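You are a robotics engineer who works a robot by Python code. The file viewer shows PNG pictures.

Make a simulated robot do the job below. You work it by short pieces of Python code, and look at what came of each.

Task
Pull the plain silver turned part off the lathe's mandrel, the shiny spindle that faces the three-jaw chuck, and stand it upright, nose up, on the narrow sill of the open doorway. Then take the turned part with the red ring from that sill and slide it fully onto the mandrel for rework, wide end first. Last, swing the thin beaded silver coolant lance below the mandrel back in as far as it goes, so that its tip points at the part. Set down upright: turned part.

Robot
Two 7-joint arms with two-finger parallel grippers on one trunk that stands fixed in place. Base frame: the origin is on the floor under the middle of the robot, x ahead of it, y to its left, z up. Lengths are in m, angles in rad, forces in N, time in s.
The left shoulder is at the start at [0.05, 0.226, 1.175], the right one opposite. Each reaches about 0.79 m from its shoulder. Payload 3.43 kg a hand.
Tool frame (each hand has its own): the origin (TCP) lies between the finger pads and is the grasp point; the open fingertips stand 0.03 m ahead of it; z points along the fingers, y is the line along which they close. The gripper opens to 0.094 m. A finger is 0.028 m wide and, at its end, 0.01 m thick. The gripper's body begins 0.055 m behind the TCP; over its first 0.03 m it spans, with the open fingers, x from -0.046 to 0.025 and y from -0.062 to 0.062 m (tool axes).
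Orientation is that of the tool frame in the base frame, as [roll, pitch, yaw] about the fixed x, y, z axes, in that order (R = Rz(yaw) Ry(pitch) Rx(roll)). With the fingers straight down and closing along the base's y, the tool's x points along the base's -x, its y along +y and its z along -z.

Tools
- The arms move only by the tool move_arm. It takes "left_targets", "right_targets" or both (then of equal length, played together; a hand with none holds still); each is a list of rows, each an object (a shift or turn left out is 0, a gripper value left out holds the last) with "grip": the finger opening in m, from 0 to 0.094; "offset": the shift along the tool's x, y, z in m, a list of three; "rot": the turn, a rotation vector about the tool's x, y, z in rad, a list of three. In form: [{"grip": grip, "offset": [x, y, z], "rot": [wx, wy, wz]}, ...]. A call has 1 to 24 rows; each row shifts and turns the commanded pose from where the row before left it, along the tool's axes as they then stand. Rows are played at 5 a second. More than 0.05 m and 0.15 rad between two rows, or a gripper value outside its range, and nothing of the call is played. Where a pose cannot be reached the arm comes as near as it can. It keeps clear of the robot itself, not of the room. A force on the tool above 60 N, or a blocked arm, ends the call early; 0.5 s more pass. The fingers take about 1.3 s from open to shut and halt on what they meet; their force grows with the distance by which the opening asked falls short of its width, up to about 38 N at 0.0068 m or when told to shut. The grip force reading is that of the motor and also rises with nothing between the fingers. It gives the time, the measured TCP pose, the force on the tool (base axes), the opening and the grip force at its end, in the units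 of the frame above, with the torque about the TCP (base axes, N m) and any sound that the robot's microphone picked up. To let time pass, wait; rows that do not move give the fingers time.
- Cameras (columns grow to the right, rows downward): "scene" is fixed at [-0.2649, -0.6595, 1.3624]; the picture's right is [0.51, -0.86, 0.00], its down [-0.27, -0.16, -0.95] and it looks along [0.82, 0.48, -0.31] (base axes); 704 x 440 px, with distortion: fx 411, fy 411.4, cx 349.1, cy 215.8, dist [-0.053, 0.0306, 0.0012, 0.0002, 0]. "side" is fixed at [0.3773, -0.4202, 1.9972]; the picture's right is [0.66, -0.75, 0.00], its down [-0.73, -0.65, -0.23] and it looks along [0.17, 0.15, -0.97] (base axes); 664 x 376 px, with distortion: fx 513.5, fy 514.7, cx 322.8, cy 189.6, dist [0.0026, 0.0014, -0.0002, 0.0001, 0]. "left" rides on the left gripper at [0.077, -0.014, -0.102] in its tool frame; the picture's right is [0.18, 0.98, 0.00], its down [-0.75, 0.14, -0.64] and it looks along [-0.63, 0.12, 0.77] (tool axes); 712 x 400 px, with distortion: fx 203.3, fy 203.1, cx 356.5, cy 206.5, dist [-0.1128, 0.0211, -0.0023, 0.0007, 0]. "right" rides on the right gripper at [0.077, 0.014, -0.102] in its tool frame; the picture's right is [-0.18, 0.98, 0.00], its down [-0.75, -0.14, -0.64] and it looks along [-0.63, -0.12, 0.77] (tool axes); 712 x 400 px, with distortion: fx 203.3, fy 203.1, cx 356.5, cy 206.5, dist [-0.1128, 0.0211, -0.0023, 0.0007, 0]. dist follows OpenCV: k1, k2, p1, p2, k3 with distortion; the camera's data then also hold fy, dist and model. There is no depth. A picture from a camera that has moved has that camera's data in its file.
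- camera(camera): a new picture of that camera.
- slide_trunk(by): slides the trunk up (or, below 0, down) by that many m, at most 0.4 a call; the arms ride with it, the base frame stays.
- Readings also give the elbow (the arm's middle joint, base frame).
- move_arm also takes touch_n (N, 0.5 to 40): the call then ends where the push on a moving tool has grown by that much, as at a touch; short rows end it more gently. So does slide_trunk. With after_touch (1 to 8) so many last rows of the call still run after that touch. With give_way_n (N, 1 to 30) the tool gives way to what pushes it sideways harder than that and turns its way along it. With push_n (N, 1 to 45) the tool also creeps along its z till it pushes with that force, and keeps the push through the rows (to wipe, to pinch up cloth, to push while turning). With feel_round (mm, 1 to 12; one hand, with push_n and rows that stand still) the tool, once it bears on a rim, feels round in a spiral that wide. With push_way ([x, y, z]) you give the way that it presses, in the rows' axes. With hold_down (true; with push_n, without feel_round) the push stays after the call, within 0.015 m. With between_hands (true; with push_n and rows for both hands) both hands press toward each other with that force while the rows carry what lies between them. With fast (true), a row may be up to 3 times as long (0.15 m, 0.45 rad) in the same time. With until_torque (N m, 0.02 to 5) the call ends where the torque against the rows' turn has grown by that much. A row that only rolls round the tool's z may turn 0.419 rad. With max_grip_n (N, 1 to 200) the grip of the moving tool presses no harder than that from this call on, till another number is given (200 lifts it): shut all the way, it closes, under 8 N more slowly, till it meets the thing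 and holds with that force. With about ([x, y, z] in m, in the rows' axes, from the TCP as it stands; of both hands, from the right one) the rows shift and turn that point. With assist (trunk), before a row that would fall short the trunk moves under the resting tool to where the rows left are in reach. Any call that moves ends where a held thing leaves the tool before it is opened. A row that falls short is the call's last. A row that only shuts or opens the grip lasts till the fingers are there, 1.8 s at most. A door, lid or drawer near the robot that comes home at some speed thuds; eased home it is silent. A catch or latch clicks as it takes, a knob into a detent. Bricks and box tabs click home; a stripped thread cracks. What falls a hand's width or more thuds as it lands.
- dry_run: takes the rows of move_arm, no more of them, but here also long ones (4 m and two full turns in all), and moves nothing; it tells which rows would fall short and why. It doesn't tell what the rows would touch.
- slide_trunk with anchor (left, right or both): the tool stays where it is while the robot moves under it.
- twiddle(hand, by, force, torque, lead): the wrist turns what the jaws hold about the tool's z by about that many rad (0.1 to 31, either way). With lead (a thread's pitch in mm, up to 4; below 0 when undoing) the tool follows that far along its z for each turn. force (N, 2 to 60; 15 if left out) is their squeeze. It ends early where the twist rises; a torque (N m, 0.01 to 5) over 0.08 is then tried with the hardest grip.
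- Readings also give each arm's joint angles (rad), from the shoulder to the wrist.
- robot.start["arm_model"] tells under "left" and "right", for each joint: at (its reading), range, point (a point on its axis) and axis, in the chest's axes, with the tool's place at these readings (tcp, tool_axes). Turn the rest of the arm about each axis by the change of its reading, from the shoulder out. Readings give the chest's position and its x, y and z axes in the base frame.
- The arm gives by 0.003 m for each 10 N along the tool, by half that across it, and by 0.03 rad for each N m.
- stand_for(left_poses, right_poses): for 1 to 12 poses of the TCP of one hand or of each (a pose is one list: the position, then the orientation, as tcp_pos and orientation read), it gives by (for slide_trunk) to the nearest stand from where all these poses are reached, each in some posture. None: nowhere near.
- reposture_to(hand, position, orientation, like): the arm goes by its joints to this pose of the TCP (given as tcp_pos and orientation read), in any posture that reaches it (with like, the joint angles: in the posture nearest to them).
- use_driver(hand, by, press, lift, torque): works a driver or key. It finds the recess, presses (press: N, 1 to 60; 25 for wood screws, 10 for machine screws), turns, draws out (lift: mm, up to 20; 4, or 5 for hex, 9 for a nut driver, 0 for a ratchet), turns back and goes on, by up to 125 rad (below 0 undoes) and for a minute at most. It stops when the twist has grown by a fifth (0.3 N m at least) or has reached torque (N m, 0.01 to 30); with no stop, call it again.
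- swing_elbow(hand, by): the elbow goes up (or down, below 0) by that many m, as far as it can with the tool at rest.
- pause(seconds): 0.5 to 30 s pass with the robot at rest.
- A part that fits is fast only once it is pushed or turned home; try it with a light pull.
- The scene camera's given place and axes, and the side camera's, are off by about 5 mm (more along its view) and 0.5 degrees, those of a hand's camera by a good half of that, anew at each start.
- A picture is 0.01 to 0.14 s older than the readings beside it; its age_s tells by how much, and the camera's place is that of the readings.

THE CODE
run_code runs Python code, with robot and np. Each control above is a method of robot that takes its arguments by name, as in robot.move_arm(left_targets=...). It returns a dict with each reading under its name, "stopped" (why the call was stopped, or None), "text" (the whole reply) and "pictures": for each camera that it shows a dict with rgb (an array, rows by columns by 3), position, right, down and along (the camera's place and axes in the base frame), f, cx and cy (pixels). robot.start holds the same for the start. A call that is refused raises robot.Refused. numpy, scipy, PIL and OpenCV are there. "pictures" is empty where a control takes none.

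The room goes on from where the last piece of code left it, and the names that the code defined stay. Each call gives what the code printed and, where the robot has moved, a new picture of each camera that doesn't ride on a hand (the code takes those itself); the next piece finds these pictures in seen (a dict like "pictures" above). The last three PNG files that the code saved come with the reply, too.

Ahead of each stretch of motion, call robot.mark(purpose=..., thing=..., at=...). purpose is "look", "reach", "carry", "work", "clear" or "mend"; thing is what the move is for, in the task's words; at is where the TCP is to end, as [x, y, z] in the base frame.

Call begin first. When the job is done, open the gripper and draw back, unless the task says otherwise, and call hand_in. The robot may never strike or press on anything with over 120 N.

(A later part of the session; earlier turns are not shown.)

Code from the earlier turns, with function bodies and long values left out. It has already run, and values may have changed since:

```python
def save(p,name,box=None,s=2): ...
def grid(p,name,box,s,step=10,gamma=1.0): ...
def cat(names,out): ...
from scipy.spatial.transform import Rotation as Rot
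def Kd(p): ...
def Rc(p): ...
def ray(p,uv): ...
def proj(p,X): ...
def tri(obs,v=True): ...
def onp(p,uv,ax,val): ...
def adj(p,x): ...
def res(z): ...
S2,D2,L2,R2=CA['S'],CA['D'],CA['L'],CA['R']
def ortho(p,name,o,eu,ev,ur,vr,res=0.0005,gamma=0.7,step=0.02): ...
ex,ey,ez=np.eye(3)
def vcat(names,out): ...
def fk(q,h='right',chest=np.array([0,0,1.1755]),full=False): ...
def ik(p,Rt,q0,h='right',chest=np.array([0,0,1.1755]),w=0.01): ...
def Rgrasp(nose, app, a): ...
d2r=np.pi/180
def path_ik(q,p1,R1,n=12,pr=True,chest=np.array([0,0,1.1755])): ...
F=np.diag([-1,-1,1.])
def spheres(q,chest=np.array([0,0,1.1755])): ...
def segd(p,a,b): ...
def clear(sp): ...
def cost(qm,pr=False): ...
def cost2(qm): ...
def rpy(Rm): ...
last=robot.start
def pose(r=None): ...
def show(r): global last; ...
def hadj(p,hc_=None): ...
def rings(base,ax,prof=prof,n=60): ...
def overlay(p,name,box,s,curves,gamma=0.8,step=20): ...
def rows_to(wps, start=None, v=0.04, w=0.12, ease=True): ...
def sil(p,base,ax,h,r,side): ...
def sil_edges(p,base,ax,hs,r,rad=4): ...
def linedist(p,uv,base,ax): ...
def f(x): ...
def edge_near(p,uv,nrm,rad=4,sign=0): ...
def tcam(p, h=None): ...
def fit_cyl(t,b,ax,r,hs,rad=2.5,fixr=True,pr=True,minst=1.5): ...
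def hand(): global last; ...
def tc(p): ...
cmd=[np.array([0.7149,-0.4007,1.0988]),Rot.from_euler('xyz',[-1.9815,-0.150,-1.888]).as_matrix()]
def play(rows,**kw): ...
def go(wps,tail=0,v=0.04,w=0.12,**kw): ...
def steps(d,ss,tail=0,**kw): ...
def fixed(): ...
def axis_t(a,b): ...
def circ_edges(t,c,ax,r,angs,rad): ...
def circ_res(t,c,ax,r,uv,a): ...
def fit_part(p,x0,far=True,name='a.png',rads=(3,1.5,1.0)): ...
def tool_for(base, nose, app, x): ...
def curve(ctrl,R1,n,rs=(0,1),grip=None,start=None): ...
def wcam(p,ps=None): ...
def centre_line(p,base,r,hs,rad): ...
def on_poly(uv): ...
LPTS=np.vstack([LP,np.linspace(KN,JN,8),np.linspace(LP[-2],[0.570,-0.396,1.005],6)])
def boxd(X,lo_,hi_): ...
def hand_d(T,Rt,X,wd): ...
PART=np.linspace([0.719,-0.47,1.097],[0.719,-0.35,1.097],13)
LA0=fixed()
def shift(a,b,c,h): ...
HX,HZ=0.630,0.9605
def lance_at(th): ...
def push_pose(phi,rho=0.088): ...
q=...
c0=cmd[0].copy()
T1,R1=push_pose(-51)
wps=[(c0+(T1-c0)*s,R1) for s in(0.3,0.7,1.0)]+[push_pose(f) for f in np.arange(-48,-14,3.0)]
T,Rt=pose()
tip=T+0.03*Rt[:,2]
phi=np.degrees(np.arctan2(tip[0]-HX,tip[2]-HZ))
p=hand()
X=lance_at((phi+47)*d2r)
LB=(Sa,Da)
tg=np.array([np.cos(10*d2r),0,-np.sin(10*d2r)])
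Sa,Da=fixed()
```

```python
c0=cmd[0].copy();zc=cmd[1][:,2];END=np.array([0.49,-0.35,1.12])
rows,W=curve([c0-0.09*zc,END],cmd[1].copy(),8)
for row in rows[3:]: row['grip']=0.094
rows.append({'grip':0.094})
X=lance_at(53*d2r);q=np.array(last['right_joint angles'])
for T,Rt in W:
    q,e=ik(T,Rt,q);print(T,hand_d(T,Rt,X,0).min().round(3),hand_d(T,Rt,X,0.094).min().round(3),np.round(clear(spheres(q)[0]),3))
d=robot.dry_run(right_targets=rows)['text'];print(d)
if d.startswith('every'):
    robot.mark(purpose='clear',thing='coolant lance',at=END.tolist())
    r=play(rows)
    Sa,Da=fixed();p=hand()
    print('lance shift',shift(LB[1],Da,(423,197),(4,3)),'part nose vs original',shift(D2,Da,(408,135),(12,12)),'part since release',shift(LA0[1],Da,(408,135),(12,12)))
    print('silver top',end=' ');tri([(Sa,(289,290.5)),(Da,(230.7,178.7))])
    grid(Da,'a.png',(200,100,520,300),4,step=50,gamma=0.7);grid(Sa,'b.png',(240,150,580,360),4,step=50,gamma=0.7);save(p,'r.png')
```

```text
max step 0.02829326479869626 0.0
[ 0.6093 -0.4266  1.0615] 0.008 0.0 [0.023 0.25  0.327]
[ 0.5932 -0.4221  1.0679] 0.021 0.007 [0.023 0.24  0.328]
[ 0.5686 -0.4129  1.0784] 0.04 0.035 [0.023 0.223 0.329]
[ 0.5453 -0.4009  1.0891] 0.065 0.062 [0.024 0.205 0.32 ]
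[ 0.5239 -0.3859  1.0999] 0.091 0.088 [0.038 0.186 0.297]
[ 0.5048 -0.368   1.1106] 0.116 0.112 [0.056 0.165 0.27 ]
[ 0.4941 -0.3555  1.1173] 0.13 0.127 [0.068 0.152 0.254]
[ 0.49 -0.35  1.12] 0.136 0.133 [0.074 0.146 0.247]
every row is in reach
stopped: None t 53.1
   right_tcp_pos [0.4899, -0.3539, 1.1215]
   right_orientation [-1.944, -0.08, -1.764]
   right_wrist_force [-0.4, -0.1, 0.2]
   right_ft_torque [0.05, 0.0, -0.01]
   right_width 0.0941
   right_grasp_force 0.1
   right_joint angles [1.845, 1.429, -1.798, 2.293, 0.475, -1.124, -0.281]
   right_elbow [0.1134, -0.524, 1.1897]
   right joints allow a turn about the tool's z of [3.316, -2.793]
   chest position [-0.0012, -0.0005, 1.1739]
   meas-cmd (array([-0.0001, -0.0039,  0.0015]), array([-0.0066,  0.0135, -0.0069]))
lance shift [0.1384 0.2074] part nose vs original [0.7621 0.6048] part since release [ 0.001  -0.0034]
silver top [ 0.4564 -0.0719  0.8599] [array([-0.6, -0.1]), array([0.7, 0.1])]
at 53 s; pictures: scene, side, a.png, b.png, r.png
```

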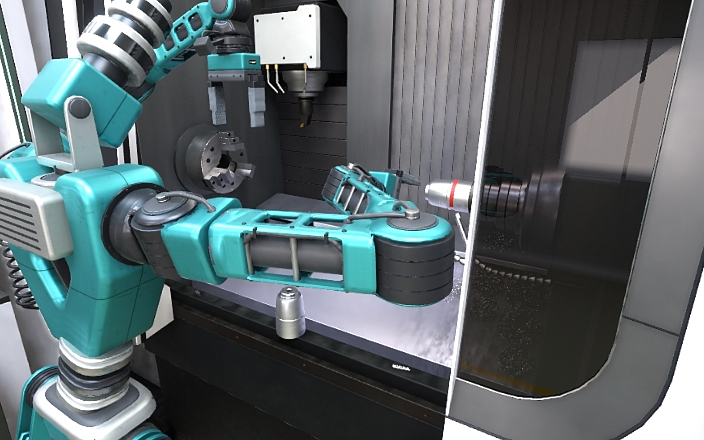

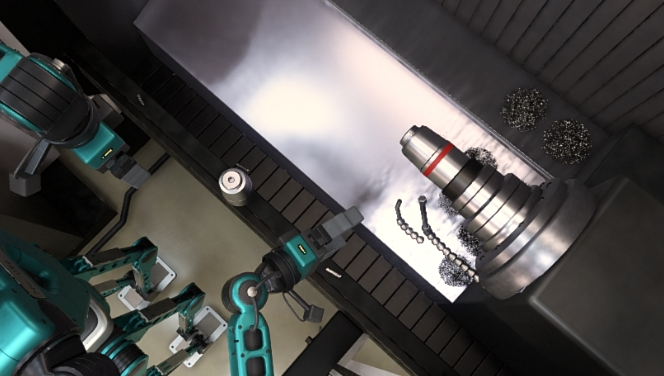

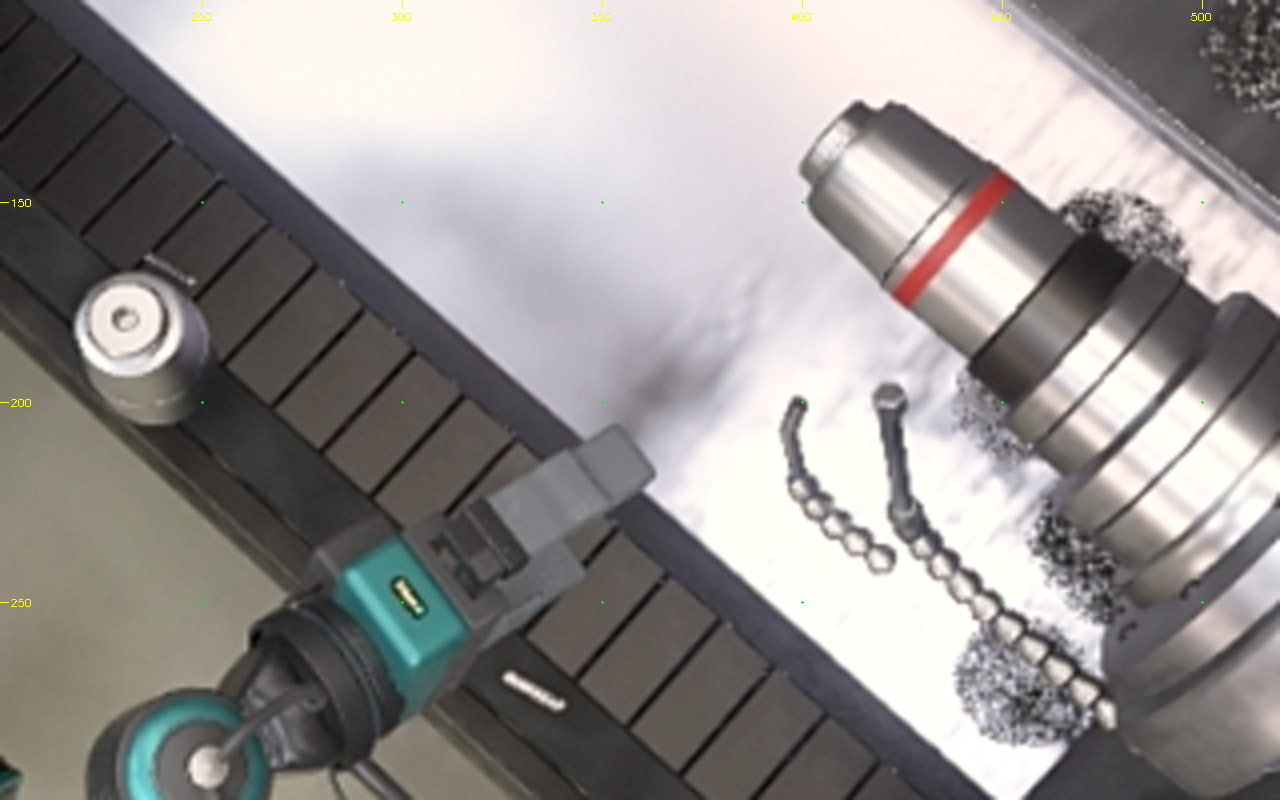

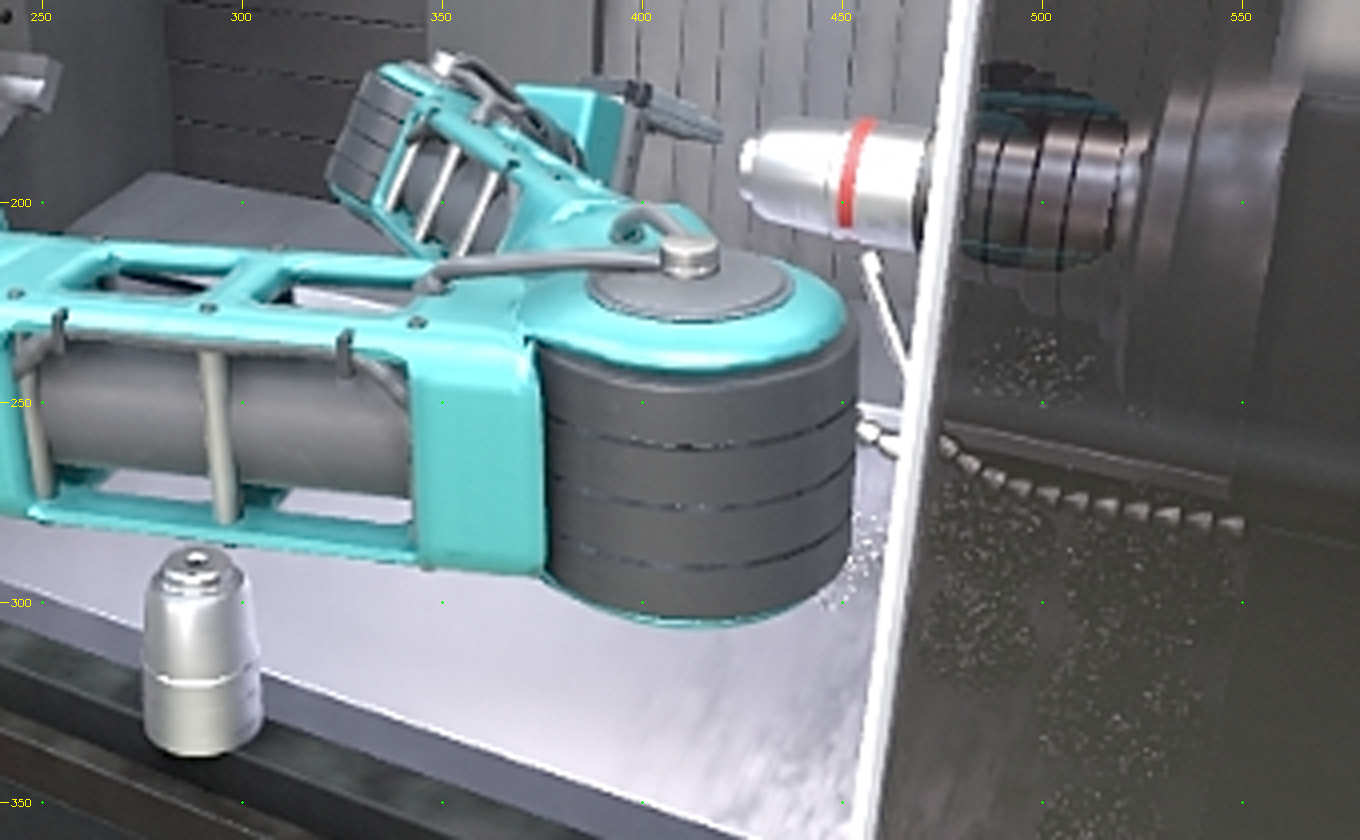

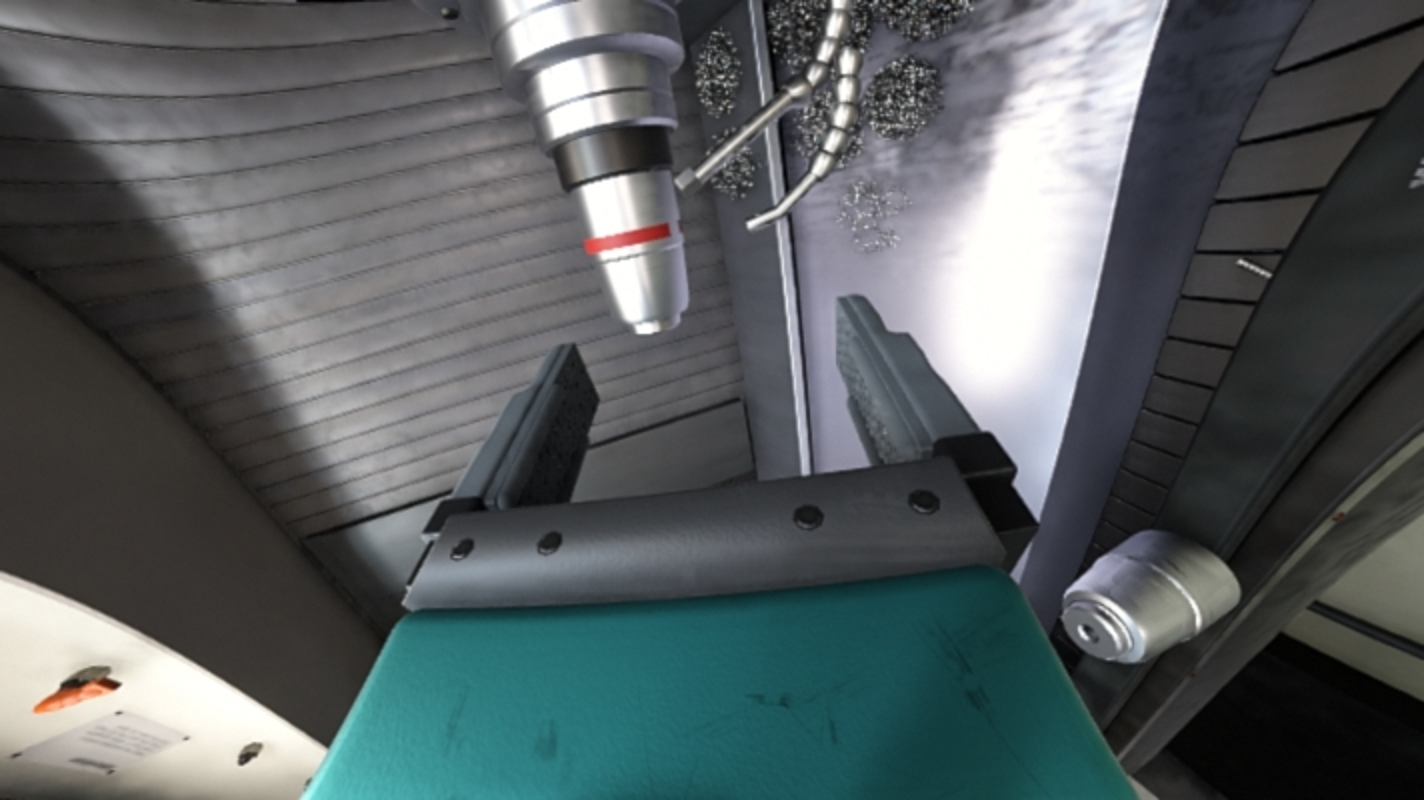

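Request:
hand_in()

```text
Handed in.
```

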